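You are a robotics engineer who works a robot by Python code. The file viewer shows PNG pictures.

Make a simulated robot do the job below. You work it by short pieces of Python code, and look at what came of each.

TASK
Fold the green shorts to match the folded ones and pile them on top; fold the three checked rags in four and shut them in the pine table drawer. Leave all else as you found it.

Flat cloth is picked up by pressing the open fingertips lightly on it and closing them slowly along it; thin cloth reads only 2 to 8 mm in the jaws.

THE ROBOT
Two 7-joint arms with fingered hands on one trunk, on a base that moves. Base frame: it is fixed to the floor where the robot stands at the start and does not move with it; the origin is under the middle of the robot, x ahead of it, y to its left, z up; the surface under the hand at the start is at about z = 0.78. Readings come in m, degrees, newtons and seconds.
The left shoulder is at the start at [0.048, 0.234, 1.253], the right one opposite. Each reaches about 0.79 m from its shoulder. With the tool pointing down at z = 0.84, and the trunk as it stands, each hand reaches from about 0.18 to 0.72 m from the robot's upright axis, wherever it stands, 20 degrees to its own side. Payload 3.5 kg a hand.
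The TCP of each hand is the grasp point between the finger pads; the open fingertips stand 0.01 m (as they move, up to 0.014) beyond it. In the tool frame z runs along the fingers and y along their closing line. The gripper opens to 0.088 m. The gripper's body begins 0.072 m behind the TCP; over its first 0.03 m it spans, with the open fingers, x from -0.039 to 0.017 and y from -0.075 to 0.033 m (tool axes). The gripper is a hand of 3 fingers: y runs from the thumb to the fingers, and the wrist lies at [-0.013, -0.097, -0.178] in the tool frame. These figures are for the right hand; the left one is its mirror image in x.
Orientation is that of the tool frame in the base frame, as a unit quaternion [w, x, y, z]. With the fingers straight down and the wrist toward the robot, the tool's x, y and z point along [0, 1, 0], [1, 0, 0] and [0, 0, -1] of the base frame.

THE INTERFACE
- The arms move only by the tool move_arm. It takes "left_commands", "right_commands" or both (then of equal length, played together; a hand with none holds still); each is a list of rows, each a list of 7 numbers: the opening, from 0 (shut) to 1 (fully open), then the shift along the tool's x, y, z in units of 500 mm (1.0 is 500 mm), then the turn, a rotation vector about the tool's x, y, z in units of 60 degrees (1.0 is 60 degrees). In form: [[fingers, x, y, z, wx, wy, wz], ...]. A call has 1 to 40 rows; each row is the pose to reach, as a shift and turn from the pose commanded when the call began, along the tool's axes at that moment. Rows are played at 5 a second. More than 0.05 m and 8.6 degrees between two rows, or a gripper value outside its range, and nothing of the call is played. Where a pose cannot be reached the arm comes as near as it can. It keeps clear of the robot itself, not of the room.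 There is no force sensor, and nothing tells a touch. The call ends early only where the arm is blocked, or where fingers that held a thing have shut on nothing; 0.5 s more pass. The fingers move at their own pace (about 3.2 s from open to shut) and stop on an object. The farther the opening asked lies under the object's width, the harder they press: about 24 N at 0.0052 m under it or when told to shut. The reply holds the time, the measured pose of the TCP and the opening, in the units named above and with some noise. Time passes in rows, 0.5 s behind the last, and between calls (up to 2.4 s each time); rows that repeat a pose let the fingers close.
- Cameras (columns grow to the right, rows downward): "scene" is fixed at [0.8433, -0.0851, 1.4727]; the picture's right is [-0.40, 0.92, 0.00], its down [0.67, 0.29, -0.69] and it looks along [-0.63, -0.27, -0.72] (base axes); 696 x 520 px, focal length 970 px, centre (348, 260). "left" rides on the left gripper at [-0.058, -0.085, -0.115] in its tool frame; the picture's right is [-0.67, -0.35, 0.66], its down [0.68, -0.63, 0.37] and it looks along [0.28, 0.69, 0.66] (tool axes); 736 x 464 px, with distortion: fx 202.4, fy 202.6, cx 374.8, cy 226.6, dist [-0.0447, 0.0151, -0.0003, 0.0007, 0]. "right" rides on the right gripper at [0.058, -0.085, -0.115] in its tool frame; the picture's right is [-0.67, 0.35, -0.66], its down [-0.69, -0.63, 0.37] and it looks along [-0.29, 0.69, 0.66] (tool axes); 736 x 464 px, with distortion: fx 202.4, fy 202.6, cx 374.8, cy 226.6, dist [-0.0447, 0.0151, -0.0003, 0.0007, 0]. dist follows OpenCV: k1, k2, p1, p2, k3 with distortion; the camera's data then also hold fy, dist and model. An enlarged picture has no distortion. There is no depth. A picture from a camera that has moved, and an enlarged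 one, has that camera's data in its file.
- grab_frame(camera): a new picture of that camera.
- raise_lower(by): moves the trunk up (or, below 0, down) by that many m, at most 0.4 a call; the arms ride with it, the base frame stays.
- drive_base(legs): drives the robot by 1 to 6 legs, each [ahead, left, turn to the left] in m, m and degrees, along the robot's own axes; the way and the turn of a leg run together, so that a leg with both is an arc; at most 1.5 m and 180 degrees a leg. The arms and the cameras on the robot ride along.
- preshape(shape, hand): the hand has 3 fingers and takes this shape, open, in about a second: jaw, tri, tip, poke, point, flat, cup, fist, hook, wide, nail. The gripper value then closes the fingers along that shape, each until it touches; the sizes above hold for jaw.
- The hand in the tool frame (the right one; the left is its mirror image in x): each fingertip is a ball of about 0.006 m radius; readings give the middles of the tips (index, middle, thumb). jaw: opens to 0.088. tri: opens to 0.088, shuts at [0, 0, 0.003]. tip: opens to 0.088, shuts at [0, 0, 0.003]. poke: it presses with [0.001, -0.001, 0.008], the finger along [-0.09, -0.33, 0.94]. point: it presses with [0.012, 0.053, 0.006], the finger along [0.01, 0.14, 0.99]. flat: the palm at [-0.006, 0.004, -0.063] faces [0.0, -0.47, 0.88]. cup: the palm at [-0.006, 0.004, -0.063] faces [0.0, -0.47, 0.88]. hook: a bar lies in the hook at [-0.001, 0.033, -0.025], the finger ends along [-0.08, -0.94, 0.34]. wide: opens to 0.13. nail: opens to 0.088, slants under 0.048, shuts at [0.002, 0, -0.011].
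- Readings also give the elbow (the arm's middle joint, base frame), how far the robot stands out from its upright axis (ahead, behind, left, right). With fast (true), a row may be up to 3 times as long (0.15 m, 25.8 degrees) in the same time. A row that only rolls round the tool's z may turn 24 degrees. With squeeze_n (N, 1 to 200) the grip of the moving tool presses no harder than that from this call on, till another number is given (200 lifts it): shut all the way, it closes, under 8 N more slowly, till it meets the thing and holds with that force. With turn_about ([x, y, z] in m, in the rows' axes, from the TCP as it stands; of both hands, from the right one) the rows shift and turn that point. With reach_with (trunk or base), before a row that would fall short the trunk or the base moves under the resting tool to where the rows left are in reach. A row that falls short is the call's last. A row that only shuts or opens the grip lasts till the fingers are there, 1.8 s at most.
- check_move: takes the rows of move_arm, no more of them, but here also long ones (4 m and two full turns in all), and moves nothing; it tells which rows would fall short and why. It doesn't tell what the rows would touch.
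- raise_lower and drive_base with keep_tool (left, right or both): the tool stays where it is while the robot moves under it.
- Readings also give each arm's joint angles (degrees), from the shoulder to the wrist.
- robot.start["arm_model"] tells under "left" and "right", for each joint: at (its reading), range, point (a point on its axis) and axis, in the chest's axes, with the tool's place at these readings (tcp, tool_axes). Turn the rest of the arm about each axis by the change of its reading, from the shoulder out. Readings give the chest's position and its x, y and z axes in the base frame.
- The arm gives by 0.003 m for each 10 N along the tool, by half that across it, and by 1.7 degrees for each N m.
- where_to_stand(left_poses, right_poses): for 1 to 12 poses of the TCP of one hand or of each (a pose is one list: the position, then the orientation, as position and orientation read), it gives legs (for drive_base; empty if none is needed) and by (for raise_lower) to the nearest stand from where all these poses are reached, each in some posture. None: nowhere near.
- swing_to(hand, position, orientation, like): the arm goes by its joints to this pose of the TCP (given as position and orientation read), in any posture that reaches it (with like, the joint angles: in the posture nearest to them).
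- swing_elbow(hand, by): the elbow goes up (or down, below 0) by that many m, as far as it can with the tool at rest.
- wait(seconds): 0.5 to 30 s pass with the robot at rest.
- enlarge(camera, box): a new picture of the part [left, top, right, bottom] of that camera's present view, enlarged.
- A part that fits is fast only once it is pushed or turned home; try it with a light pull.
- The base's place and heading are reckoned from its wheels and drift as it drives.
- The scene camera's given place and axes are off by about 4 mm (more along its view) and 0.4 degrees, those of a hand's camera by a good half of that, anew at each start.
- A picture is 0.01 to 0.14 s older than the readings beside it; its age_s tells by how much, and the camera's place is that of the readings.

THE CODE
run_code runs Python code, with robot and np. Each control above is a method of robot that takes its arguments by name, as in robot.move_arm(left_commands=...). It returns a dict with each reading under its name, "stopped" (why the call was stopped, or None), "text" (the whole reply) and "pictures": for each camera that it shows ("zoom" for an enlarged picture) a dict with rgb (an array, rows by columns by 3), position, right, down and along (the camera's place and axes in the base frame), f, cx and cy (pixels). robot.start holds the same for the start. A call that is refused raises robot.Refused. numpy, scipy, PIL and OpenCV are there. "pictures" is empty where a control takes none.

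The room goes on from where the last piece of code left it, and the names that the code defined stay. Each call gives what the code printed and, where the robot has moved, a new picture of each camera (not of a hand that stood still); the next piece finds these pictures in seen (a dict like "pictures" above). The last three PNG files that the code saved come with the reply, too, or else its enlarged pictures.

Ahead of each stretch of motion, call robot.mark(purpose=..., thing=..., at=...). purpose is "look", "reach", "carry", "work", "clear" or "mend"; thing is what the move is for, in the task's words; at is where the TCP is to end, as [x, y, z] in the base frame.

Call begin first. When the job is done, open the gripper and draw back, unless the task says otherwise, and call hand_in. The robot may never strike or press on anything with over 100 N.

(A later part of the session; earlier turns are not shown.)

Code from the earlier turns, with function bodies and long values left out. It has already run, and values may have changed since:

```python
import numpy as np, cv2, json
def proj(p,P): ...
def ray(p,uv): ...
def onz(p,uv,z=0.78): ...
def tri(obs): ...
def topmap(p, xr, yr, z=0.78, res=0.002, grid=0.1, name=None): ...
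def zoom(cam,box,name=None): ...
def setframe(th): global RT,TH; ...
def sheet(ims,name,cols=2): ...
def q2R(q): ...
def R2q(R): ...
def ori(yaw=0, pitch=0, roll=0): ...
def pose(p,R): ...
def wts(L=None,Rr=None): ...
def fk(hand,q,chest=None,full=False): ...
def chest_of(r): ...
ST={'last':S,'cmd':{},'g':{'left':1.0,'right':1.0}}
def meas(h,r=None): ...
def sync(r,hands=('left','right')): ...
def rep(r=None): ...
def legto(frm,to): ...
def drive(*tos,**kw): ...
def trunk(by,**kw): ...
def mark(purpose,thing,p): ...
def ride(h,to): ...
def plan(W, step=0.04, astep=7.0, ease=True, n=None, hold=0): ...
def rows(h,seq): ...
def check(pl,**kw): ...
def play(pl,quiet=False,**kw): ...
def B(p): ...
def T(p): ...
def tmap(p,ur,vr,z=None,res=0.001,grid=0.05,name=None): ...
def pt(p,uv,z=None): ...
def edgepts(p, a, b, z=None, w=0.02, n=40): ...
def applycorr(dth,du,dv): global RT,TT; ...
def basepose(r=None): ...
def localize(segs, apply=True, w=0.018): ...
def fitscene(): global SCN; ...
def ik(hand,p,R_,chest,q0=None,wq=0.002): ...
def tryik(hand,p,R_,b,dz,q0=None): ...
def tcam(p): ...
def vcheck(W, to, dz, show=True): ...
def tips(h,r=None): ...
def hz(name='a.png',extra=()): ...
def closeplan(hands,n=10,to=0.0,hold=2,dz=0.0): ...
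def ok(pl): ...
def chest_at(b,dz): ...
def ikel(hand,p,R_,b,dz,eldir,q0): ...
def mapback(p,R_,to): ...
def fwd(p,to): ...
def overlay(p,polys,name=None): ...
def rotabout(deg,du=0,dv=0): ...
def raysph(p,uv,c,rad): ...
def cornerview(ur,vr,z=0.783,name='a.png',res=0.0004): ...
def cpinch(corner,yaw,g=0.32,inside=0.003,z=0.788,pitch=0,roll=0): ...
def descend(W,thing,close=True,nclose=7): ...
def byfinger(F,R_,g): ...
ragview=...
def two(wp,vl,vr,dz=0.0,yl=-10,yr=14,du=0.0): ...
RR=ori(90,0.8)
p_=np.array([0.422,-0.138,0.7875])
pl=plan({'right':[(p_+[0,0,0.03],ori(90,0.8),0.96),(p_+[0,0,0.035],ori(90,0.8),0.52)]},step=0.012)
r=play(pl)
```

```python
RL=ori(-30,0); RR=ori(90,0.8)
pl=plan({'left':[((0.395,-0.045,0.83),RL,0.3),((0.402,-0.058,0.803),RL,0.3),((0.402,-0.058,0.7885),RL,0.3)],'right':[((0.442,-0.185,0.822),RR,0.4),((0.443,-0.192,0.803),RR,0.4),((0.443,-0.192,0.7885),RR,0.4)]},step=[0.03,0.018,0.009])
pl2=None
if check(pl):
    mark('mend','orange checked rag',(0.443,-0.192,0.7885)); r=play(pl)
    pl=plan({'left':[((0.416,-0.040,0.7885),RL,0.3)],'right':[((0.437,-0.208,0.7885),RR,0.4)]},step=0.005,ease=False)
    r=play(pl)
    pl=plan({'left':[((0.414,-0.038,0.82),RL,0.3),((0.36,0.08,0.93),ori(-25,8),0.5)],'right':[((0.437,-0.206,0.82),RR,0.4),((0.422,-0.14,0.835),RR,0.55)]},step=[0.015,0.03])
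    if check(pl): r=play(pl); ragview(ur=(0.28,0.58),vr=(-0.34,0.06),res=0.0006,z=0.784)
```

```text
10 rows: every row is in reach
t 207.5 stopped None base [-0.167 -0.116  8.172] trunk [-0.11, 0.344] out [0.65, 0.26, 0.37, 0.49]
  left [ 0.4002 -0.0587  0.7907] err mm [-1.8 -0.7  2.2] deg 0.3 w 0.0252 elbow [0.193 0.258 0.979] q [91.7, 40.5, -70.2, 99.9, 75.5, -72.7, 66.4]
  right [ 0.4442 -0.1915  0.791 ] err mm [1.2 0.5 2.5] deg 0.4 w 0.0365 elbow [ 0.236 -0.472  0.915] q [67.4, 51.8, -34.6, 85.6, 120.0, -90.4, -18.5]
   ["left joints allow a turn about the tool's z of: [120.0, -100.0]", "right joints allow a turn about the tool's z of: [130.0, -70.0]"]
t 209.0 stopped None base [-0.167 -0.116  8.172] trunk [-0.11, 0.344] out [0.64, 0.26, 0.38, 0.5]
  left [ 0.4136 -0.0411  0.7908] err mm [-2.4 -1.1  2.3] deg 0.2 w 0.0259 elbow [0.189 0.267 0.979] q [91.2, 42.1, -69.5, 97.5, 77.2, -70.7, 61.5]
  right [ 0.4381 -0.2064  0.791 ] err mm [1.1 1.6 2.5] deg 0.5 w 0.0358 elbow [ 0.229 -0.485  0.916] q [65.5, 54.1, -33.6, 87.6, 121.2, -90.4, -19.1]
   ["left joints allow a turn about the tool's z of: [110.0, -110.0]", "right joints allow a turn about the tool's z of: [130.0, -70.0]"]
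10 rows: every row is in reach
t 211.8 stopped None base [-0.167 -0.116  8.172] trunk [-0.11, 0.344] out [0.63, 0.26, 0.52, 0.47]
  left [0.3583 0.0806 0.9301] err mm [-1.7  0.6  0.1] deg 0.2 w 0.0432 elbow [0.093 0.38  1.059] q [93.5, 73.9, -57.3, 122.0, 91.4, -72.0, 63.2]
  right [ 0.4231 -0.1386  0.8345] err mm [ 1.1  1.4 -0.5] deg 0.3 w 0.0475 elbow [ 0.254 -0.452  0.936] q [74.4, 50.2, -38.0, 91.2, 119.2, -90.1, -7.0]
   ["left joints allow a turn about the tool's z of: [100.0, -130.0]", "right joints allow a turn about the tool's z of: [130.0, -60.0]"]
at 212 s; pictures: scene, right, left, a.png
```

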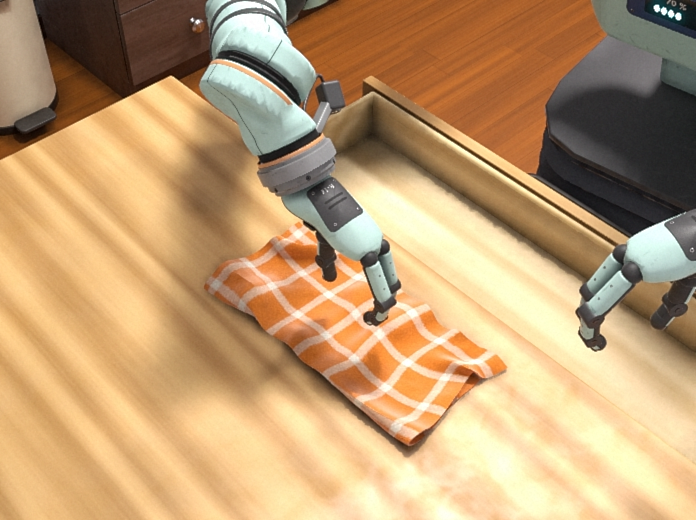

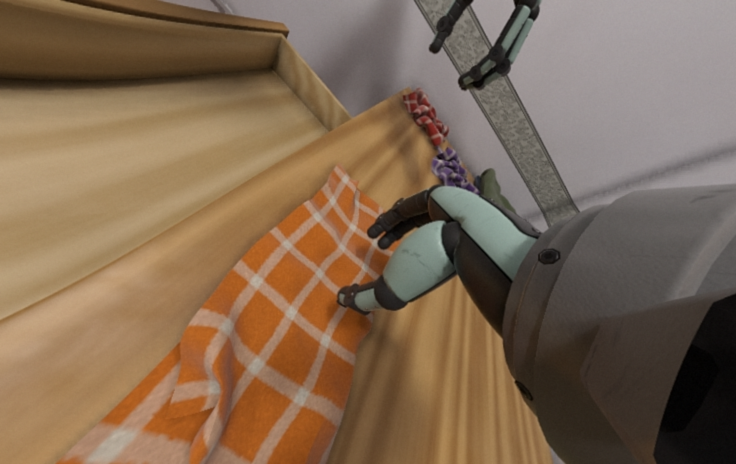

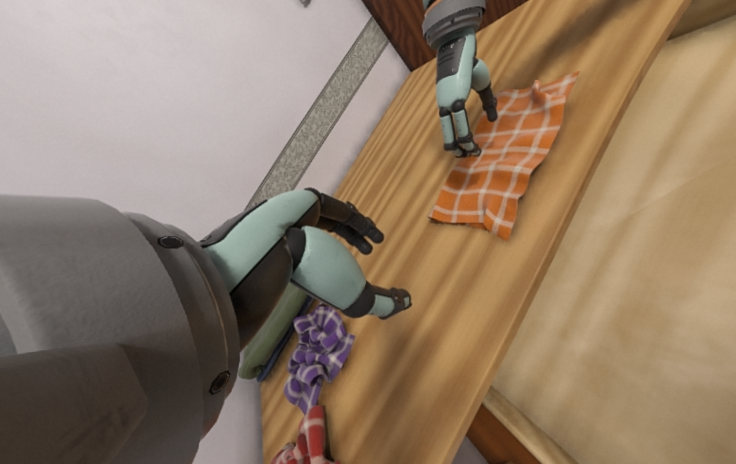

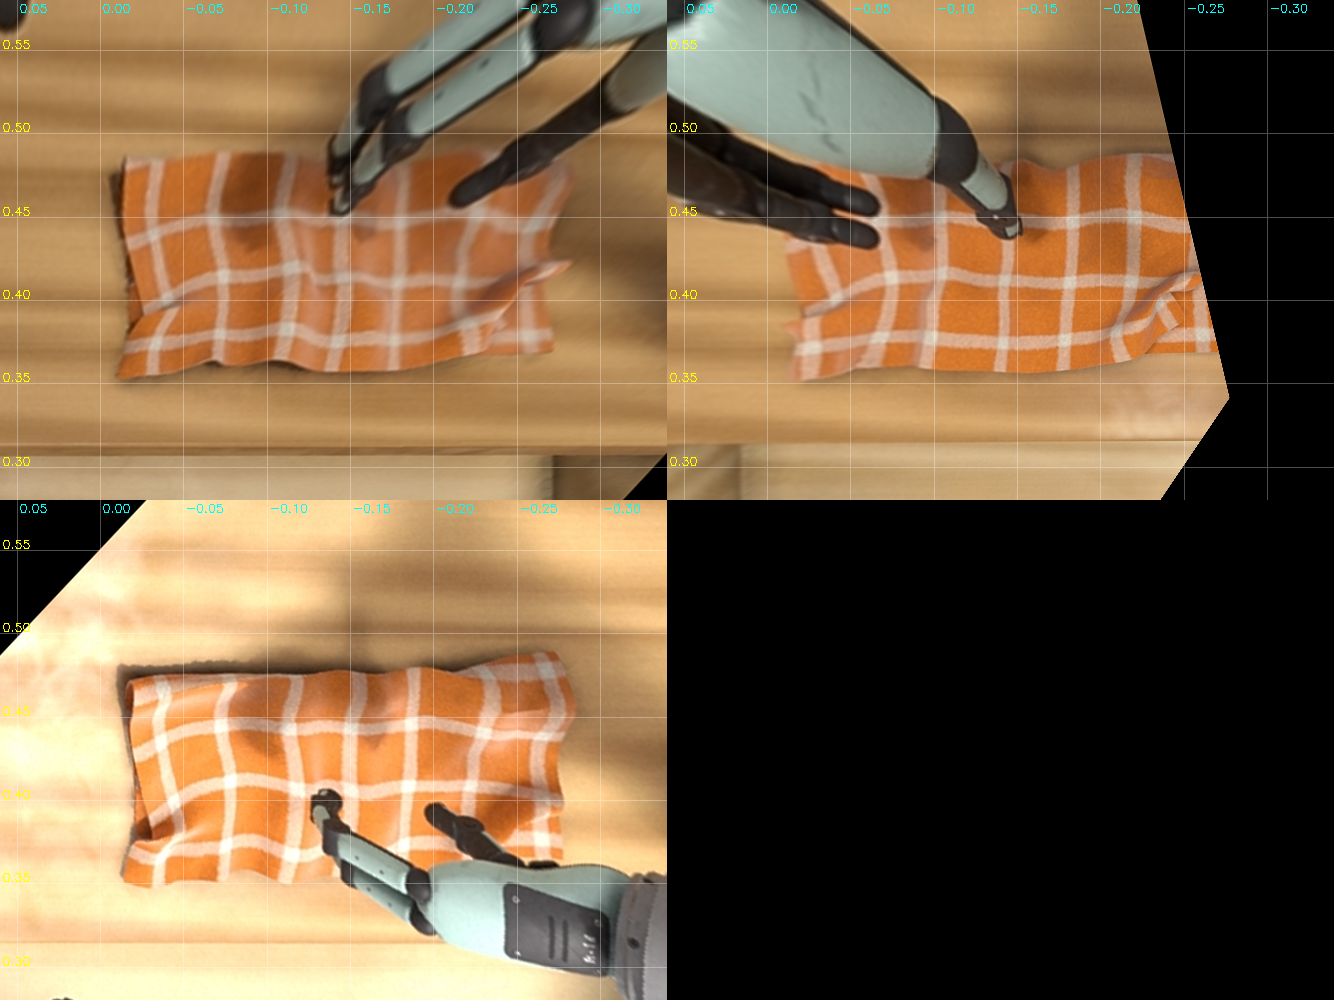

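```python
rep()
p=robot.grab_frame(camera='scene')
from PIL import Image
Image.fromarray(p['pictures']['scene']['rgb']).save('s.png')
p=robot.grab_frame(camera='right')
Image.fromarray(p['pictures']['right']['rgb']).save('r.png')
p=robot.grab_frame(camera='left')
Image.fromarray(p['pictures']['left']['rgb']).save('l.png')
```

```text
t 211.8 stopped None base [-0.167 -0.116  8.172] trunk [-0.11, 0.344] out [0.63, 0.26, 0.52, 0.47]
  left [0.3583 0.0806 0.9301] err mm [-1.7  0.6  0.1] deg 0.2 w 0.0432 elbow [0.093 0.38  1.059] q [93.5, 73.9, -57.3, 122.0, 91.4, -72.0, 63.2]
  right [ 0.4231 -0.1386  0.8345] err mm [ 1.1  1.4 -0.5] deg 0.3 w 0.0475 elbow [ 0.254 -0.452  0.936] q [74.4, 50.2, -38.0, 91.2, 119.2, -90.1, -7.0]
   ["left joints allow a turn about the tool's z of: [100.0, -130.0]", "right joints allow a turn about the tool's z of: [130.0, -60.0]"]
at 212 s; pictures: s.png, r.png, l.png
```

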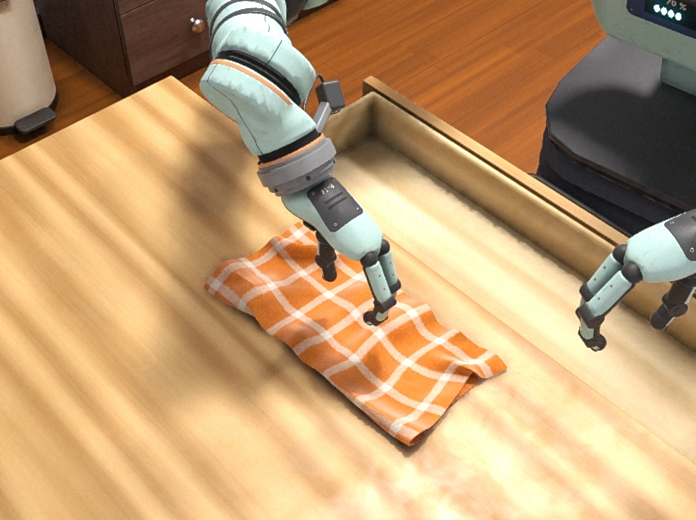

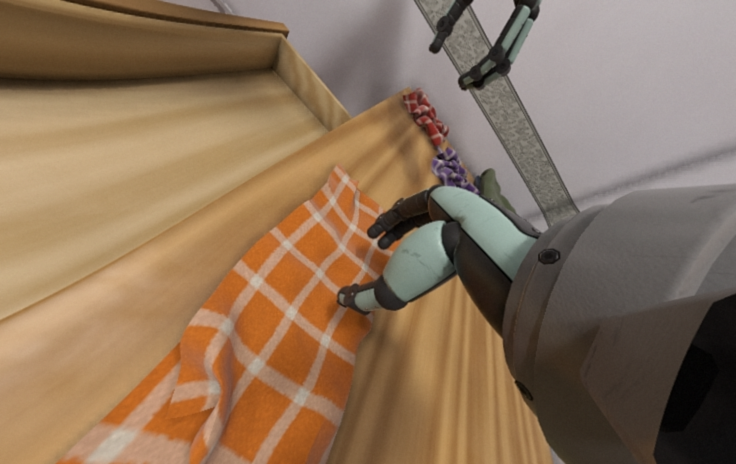

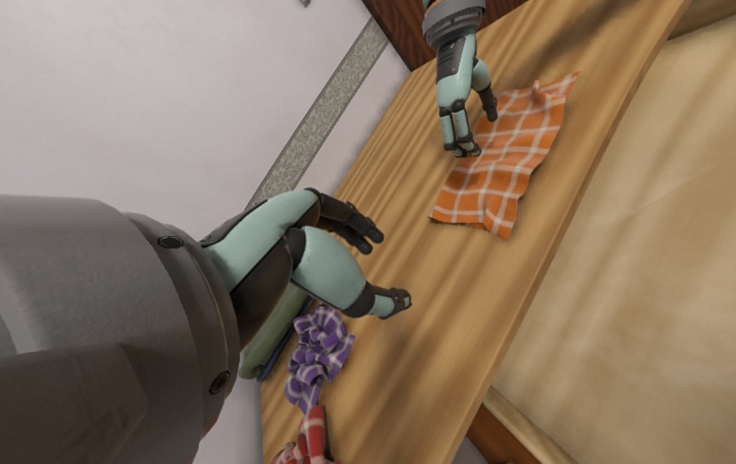

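```python
ragview()
```

```text
at 212 s; pictures: a.png
```

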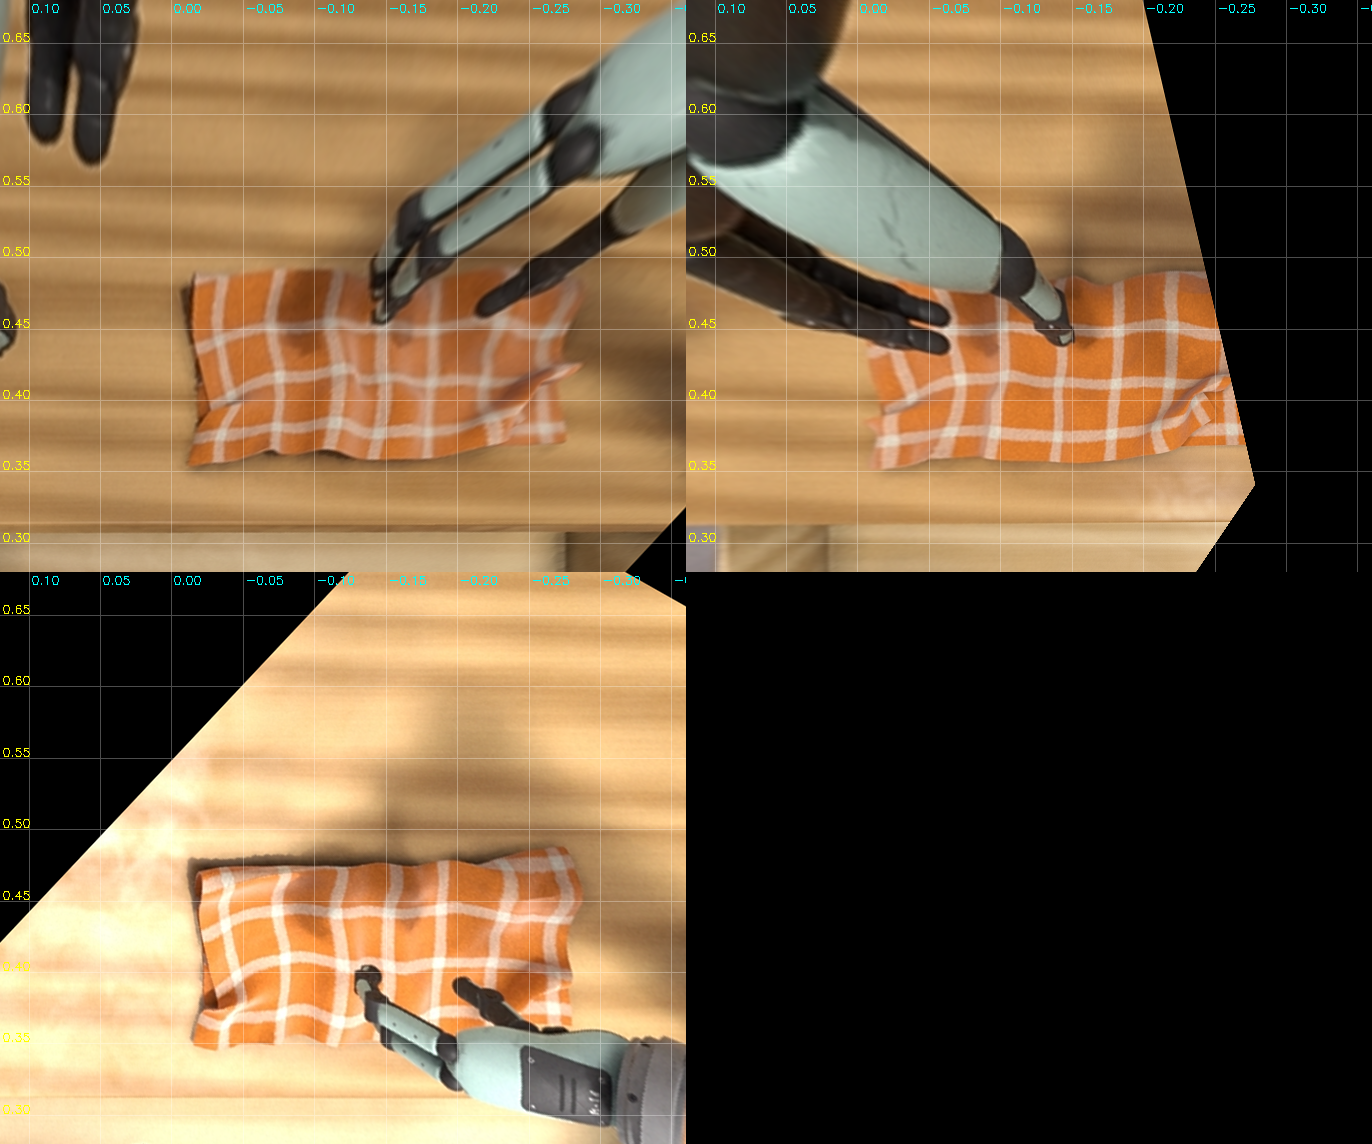

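```python
G=np.array([0.422,-0.1415,0.7875])
pl=plan({'right':[(G+[0,0,0.018],ori(90,0.8),0.55),(G,ori(90,0.8),0.55)]},step=[0.025,0.01])
if check(pl):
    mark('reach','orange checked rag',G); r=play(pl)
    print(tips('right'))
    a=zoom('right',[130,120,460,400]); b=zoom('scene',[250,200,520,420]); sheet([a['rgb'],b['rgb']],'a.png')
```

```text
5 rows: every row is in reach
t 213.3 stopped None base [-0.167 -0.116  8.172] trunk [-0.11, 0.344] out [0.63, 0.26, 0.52, 0.46]
  left [0.3583 0.0805 0.9297] err mm [-1.7  0.5 -0.3] deg 0.3 w 0.0432 elbow [0.093 0.379 1.058] q [93.3, 73.6, -57.5, 121.6, 91.3, -71.8, 63.0]
  right [ 0.4231 -0.1401  0.7909] err mm [1.1 1.4 3.4] deg 0.4 w 0.048 elbow [ 0.245 -0.449  0.908] q [69.1, 47.2, -37.1, 89.7, 114.1, -88.2, -11.1]
   ["right joints allow a turn about the tool's z of: [130.0, -80.0]"]
[[ 0.4187282  -0.10987699  0.78841778]
 [ 0.43233097 -0.1100227   0.78809606]
 [ 0.42345569 -0.17145955  0.78804475]]
at 213 s; pictures: scene, right, a.png
```

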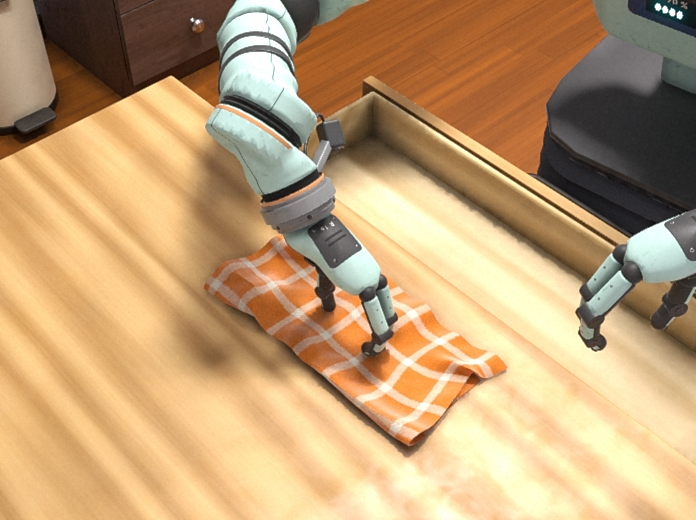

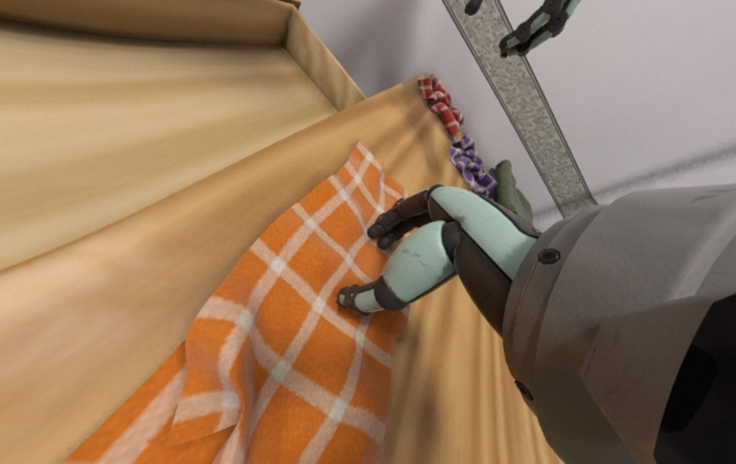

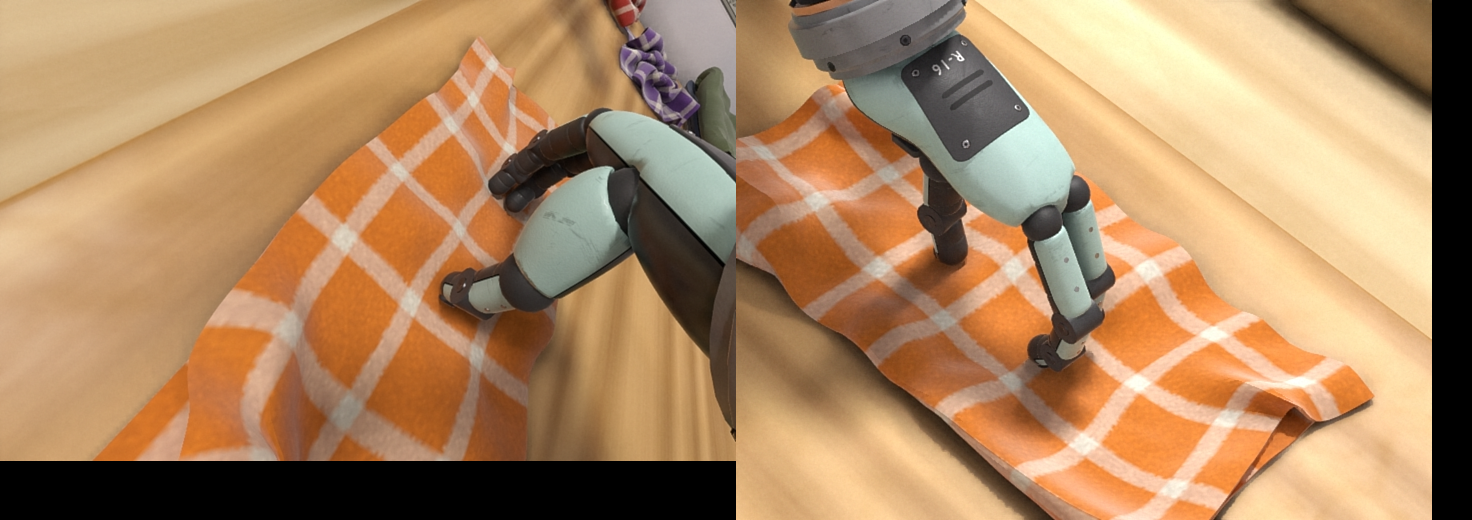

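```python
mark('reach','orange checked rag',G)
r=play(closeplan(('right',),n=11,hold=1))
print(tips('right'))
a=zoom('right',[130,120,460,400]); b=zoom('scene',[200,200,520,440]); c=zoom('left',[410,60,600,250]); sheet([a['rgb'],b['rgb'],c['rgb']],'a.png')
```

```text
t 217.5 stopped None base [-0.167 -0.116  8.172] trunk [-0.11, 0.344] out [0.63, 0.26, 0.52, 0.47]
  left [0.3584 0.0803 0.9301] err mm [-1.6  0.3  0.1] deg 0.2 w 0.0432 elbow [0.093 0.379 1.058] q [93.3, 73.7, -57.4, 121.6, 91.3, -71.9, 63.1]
  right [ 0.4231 -0.14    0.7903] err mm [1.1 1.5 2.8] deg 0.6 w 0.0082 elbow [ 0.244 -0.449  0.907] q [68.7, 47.2, -36.8, 89.8, 114.2, -87.9, -11.6]
   ["right joints allow a turn about the tool's z of: [130.0, -80.0]"]
[[ 0.42156399 -0.12893543  0.78722901]
 [ 0.43216564 -0.13162656  0.78863355]
 [ 0.4232016  -0.14308236  0.78953395]]
at 218 s; pictures: scene, right, a.png
```

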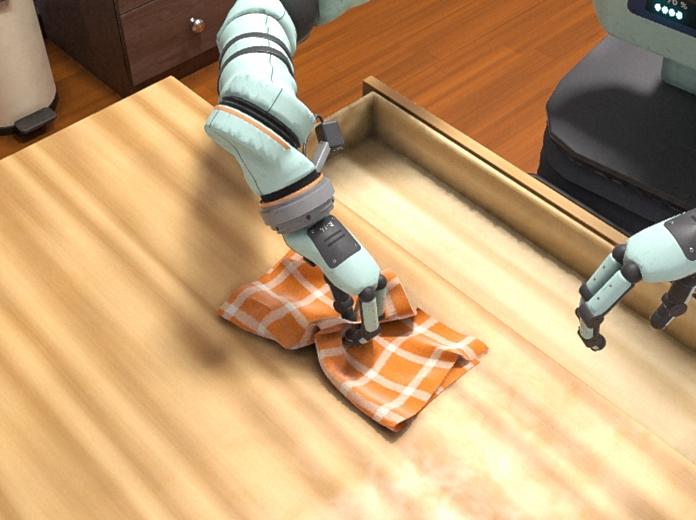

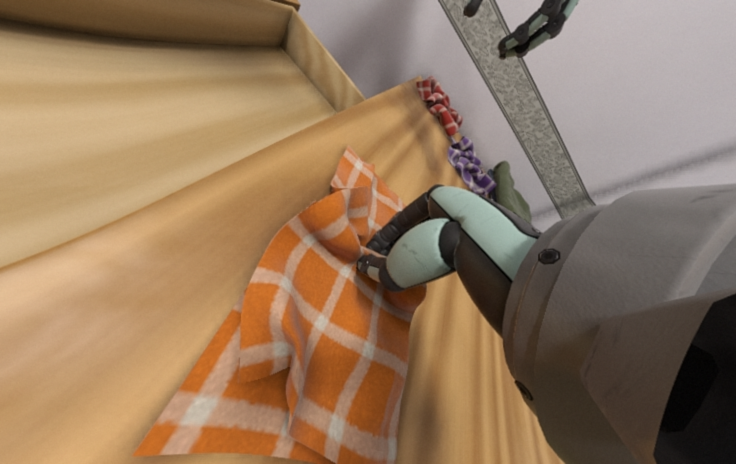

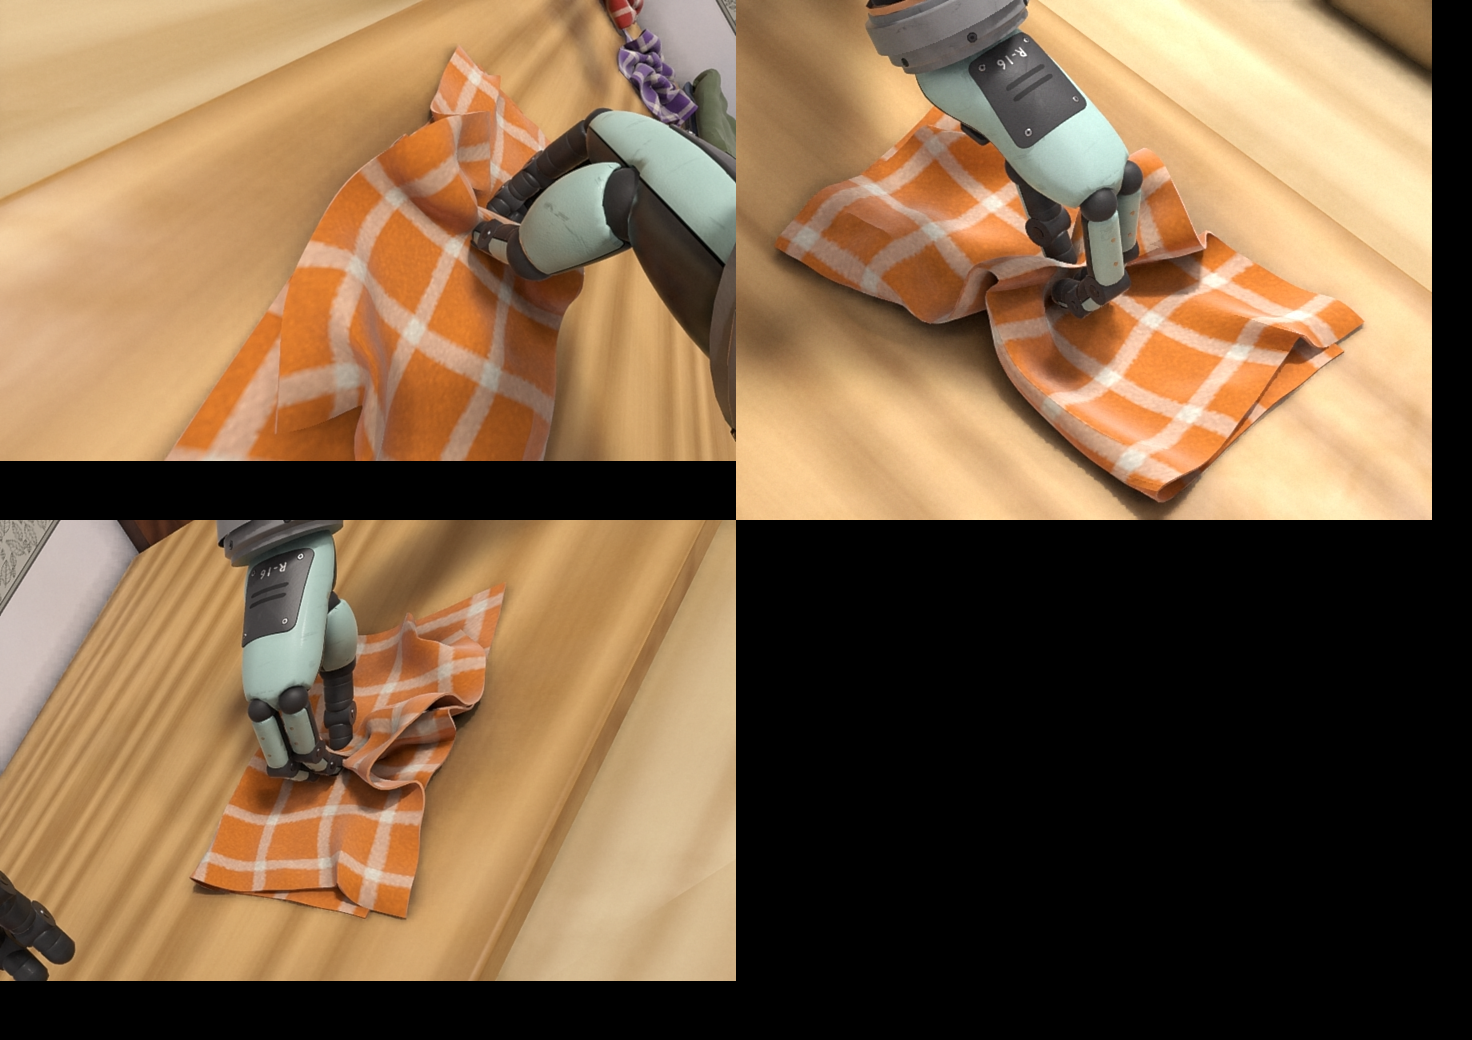

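```python
P1=np.array([0.41,-0.1415,0.95])
pl=plan({'right':[(G+[0,0,0.04],None,0),(P1,ori(90,0.8),0)]},step=[0.012,0.022])
if check(pl):
    mark('work','orange checked rag',P1); r=play(pl)
    a=zoom('right',[130,150,460,464]); b=zoom('scene',[180,120,520,440]); c=zoom('left',[410,0,650,250]); sheet([a['rgb'],b['rgb'],c['rgb']],'a.png')
```

```text
11 rows: every row is in reach
t 220.2 stopped None base [-0.167 -0.116  8.172] trunk [-0.11, 0.344] out [0.62, 0.26, 0.52, 0.47]
  left [0.3589 0.0802 0.9298] err mm [-1.1  0.2 -0.2] deg 0.3 w 0.0432 elbow [0.093 0.38  1.059] q [93.4, 73.7, -57.4, 121.8, 91.3, -71.9, 63.2]
  right [ 0.4107 -0.1404  0.9495] err mm [ 0.7  1.1 -0.5] deg 0.3 w 0.0053 elbow [ 0.267 -0.451  1.005] q [87.5, 55.0, -37.7, 91.8, 132.3, -99.1, 3.9]
   ["right joints allow a turn about the tool's z of: [170.0, -40.0]"]
at 221 s; pictures: scene, right, a.png
```

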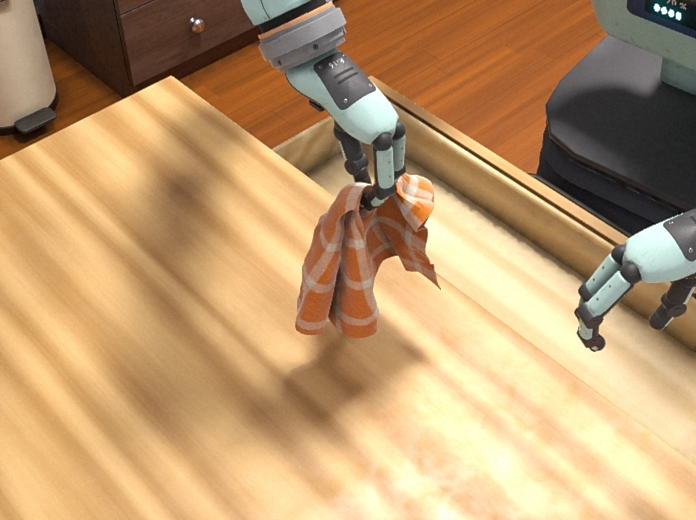

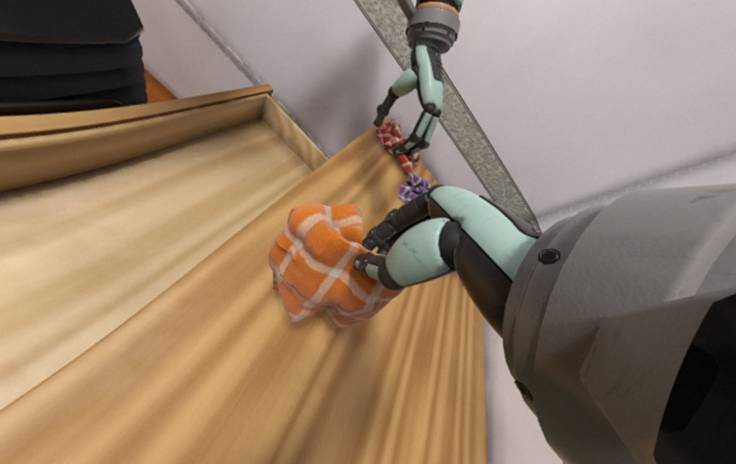

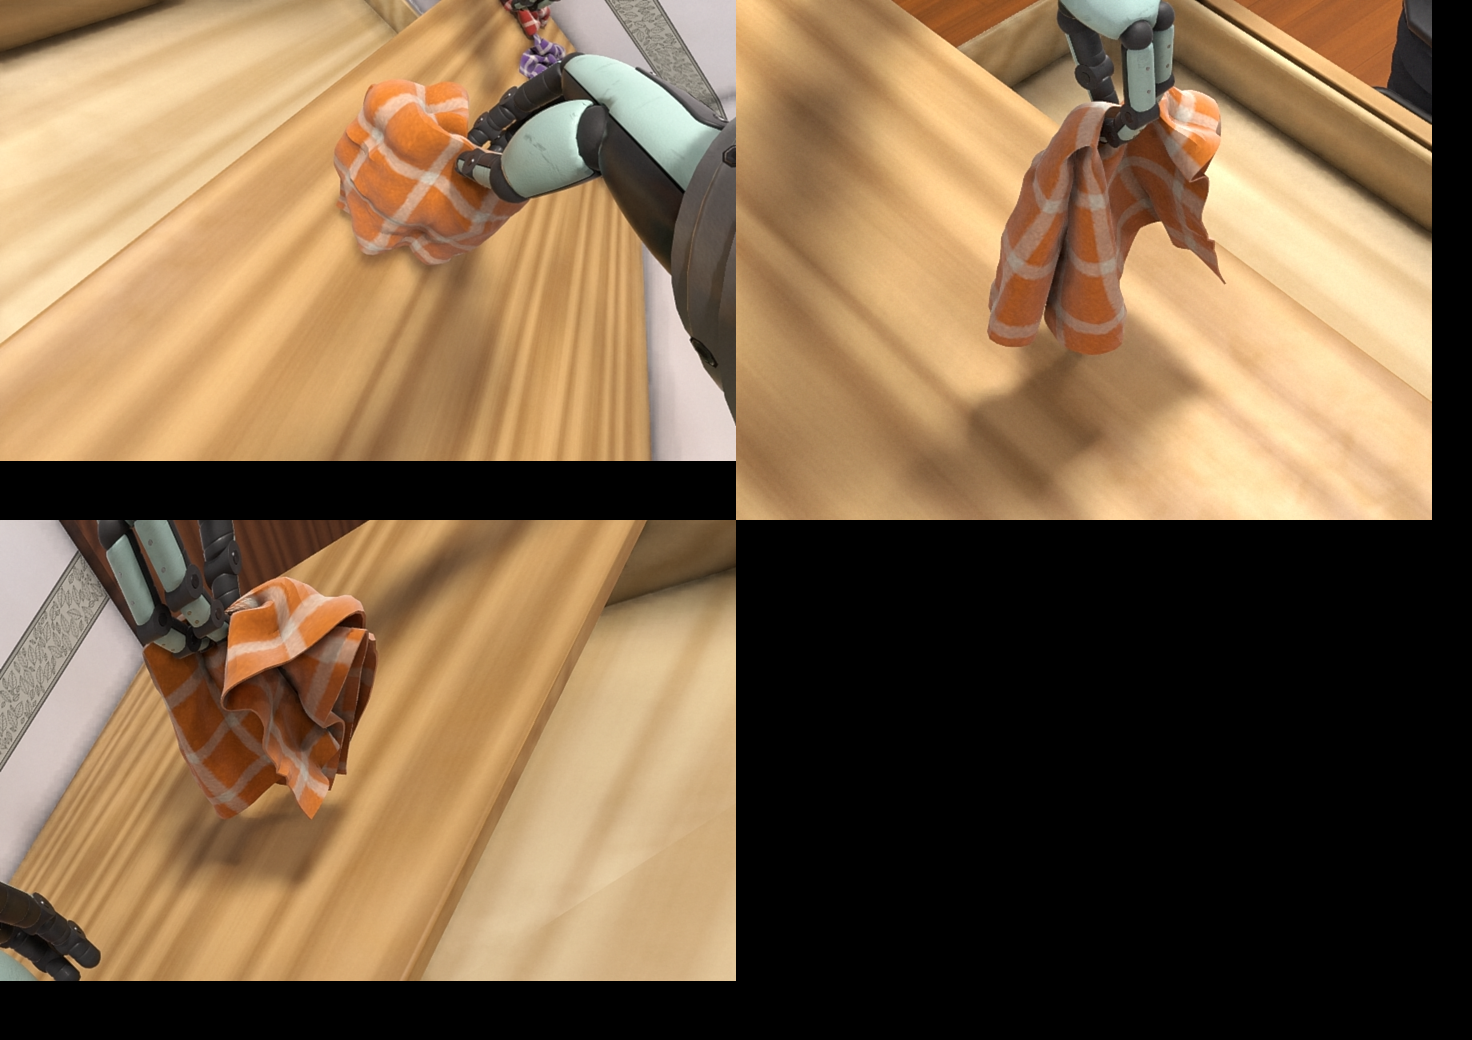

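```python
a=zoom('right',[250,190,420,340]); b=zoom('scene',[275,160,465,350]); c=zoom('left',[460,20,590,170]); sheet([a['rgb'],b['rgb'],c['rgb']],'a.png')
A,Bz,C=tcam(a),tcam(b),tcam(c)
```

```text
at 222 s; pictures: a.png
```

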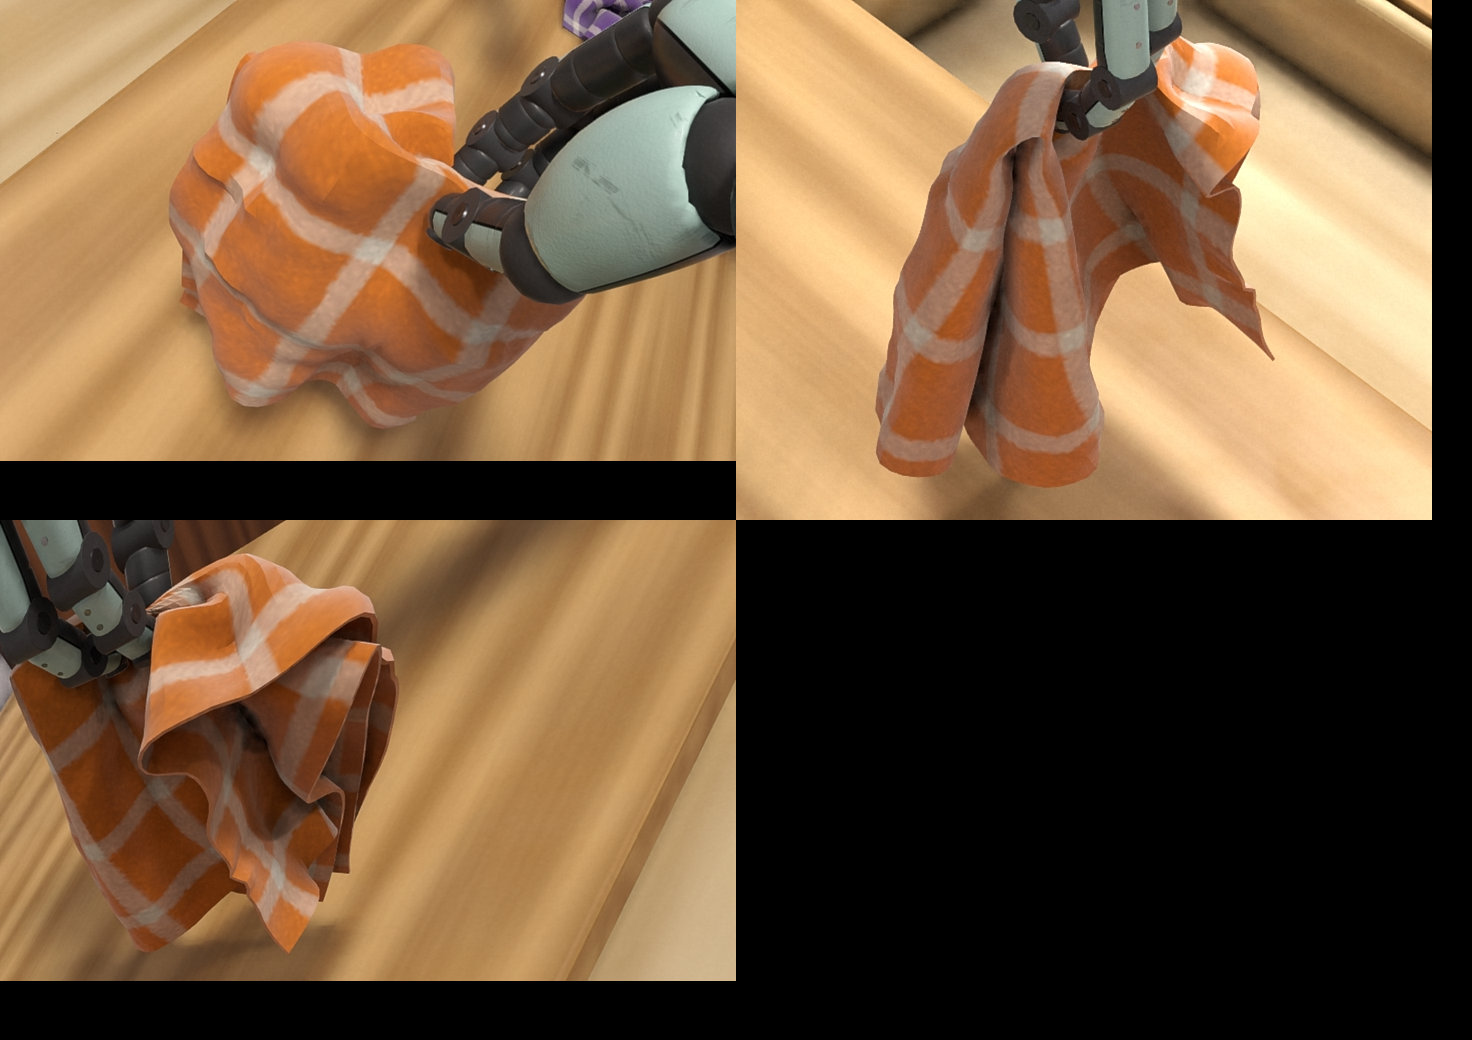

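```python
print(tri([(Bz,(1273-736,358)),(C,(289,951-520))]))
print(tri([(Bz,(1060-736,480)),(C,(150,950-520))]))
print(tri([(Bz,(1213-736,194)),(C,(140,760-520))]))
U=0.224
W=[((0.31,-0.145,0.945),ori(90,0.8),0),((U+0.012,-0.155,0.90),ori(90,0),0),((U,-0.17,0.83),ori(90,0),0),((U,-0.20,0.803),ori(90,3),0),((U,-0.245,0.775),ori(90,8),0),((U,-0.295,0.742),ori(90,14),0),((U,-0.33,0.718),ori(90,19),0),((U,-0.342,0.709),ori(90,20),0)]
pl=plan({'right':W},step=[0.035,0.035,0.03,0.02,0.02,0.02,0.02,0.015])
check(pl)
print(ST['last']['text'])
```

```text
(array([ 0.37171469, -0.08100808,  0.84414086]), [0.0017683718719303887, 0.0017683718719303826])
(array([ 0.44822395, -0.09682162,  0.83194001]), [0.003316744790210388, 0.003316744790210461])
(array([ 0.39554254, -0.09118058,  0.92822666]), [0.0004897822082284743, 0.000489782208228592])
21 rows: every row is in reach
time_s: 220.2
left_position: [0.3554, -0.062, 0.9298]
left_orientation: [0.065, 0.93, 0.361, 0.023]
left_gripper_width: 0.0432
left_shape: jaw
left_fingertips: [[-0.0049, 0.0279, 0.0031], [0.0093, 0.0286, 0.0023], [0.0009, -0.0288, 0.0023]]
left_joint angles: [93.4, 73.7, -57.4, 121.8, 91.3, -71.9, 63.2]
left_elbow: [0.224, 0.317, 1.059]
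right_position: [0.3189, -0.2856, 0.9495]
right_orientation: [0.003, 0.193, 0.981, 0.007]
right_gripper_width: 0.0053
right_shape: jaw
right_fingertips: [[0.0057, 0.0105, 0.0031], [-0.0102, 0.0078, 0.0013], [0.0017, -0.0033, 0.0006]]
right_joint angles: [87.5, 55.0, -37.7, 91.8, 132.3, -99.1, 3.9]
right_elbow: [0.067, -0.518, 1.005]
right joints allow a turn about the tool's z of: [170.0, -40.0]
trunk travel left (down, up): [-0.11, 0.344]
robot x, y, heading: [-0.2055, -0.0428, -14.3]
stands out: [0.62, 0.26, 0.52, 0.47]
chest position: [-0.1417, -0.0592, 1.0216]
chest axes: [[0.9223, -0.2309, -0.3098], [0.2428, 0.9701, -0.0001], [0.3006, -0.0752, 0.9508]]
at 222 s; pictures: scene
```

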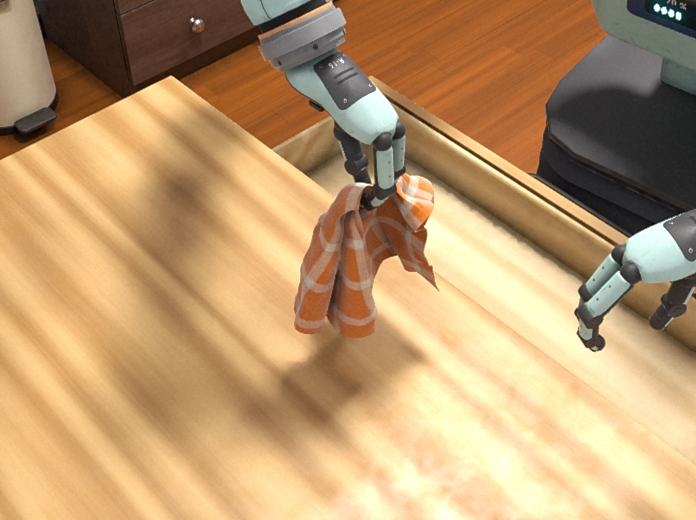

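```python
pl=plan({'right':W[:3]},step=[0.035,0.035,0.03])
mark('carry','orange checked rag',W[-1][0]); r=play(pl)
a=zoom('right',[130,150,460,464]); b=zoom('scene',[330,60,600,320]); c=zoom('left',[480,0,736,260]); sheet([a['rgb'],b['rgb'],c['rgb']],'a.png')
```

```text
t 224.3 stopped None base [-0.167 -0.116  8.172] trunk [-0.11, 0.344] out [0.6, 0.26, 0.52, 0.54]
  left [0.3589 0.0801 0.9299] err mm [-1.1  0.1 -0.1] deg 0.3 w 0.0432 elbow [0.093 0.379 1.058] q [93.4, 73.7, -57.4, 121.7, 91.3, -71.9, 63.1]
  right [ 0.2249 -0.1702  0.8288] err mm [ 0.9 -0.2 -1.2] deg 0.3 w 0.005 elbow [ 0.19  -0.544  0.939] q [58.3, 67.2, -34.0, 139.6, 108.6, -80.1, 19.4]
   ["right joints allow a turn about the tool's z of: [10.0, -100.0]"]
at 224 s; pictures: scene, right, a.png
```

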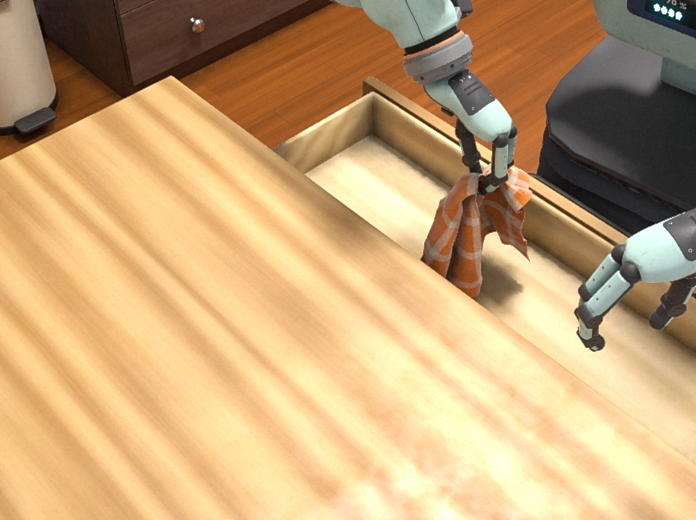

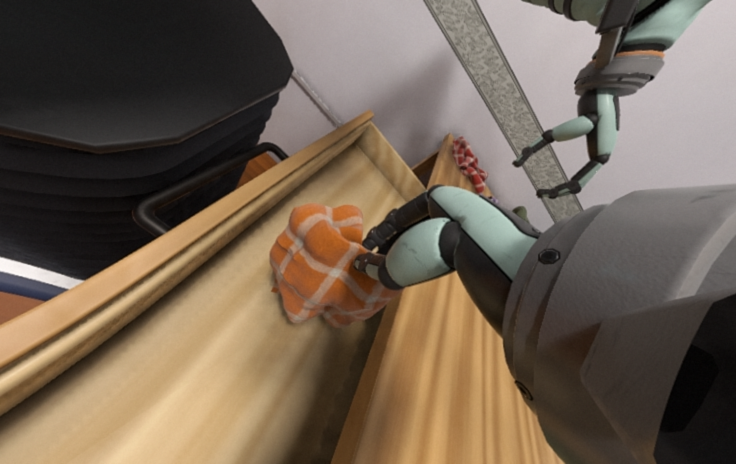

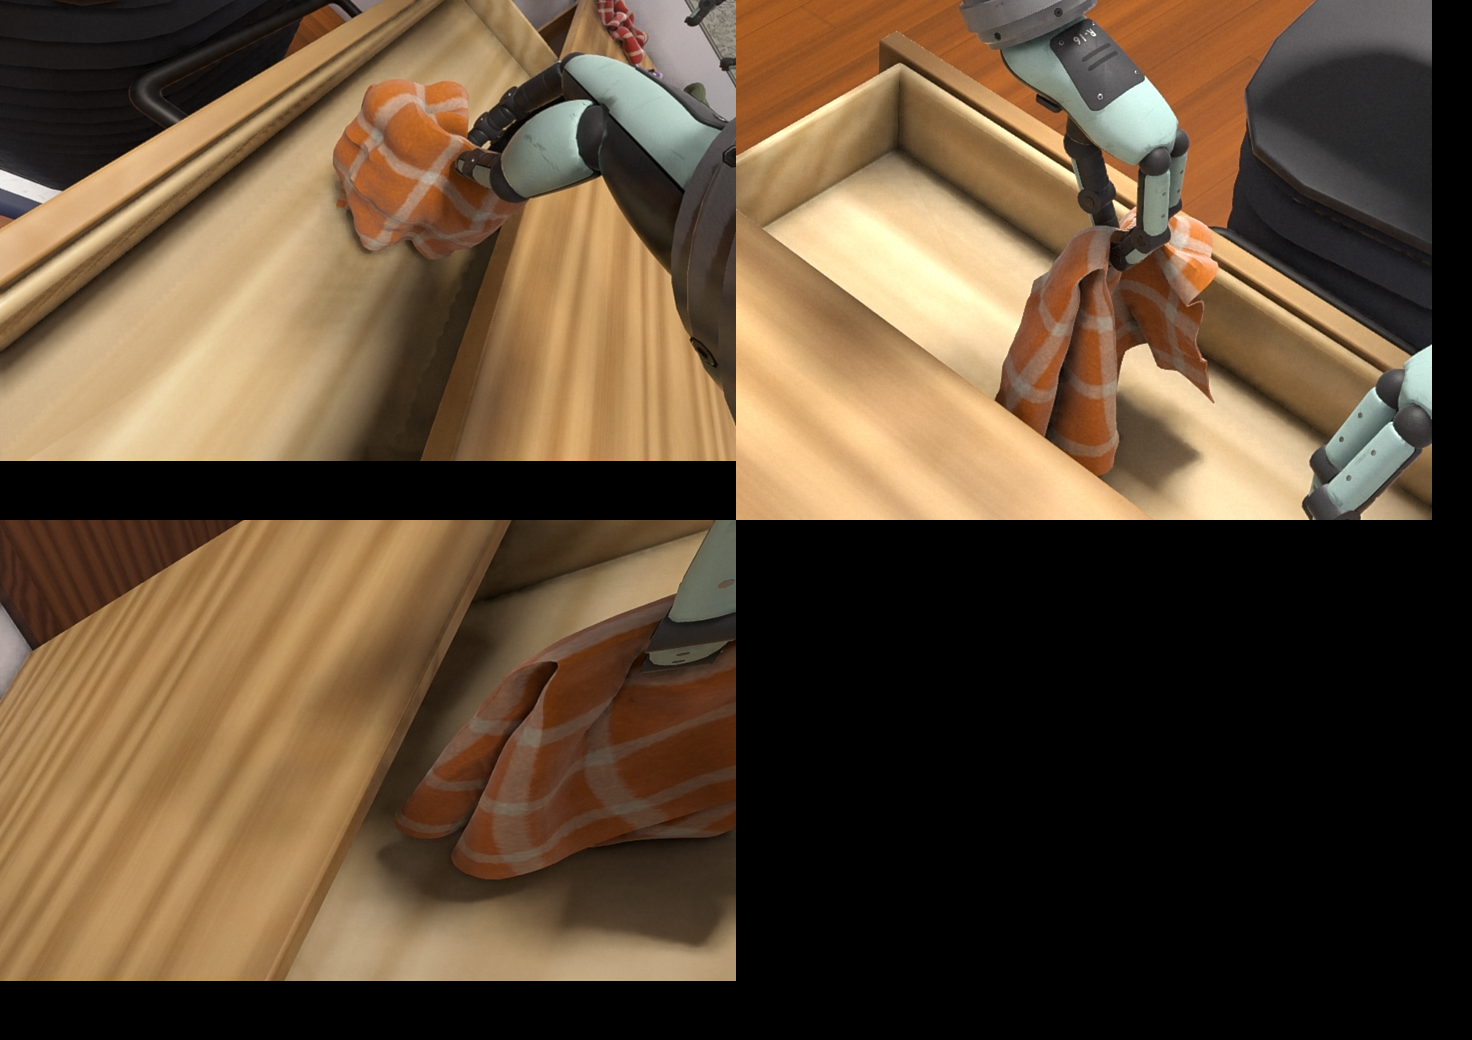

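```python
W2=[((U,-0.19,0.812),ori(90,2),0),((U,-0.225,0.795),ori(90,5),0),((U,-0.265,0.77),ori(90,10),0),((U,-0.305,0.74),ori(90,15),0),((U,-0.335,0.718),ori(90,19),0),((U,-0.347,0.709),ori(90,20),0)]
pl=plan({'right':W2},step=0.02)
if check(pl):
    r=play(pl)
    a=zoom('right',[130,100,460,414]); b=zoom('scene',[300,60,570,320]); c=zoom('left',[480,0,736,260]); sheet([a['rgb'],b['rgb'],c['rgb']],'a.png')
```

```text
13 rows: every row is in reach
t 227.6 stopped None base [-0.167 -0.116  8.172] trunk [-0.11, 0.344] out [0.6, 0.26, 0.52, 0.59]
  left [0.3589 0.0795 0.9299] err mm [-1.1 -0.5 -0.1] deg 0.2 w 0.0432 elbow [0.093 0.379 1.062] q [94.6, 74.1, -58.9, 121.6, 91.3, -71.0, 63.0]
  right [ 0.2263 -0.3471  0.7071] err mm [ 2.3 -0.1 -1.9] deg 0.4 w 0.0048 elbow [-0.022 -0.617  0.89 ] q [-5.1, 65.7, 4.6, 117.1, 137.4, -72.5, -58.9]
   ["right joints allow a turn about the tool's z of: [50.0, -190.0]"]
at 228 s; pictures: scene, right, a.png
```

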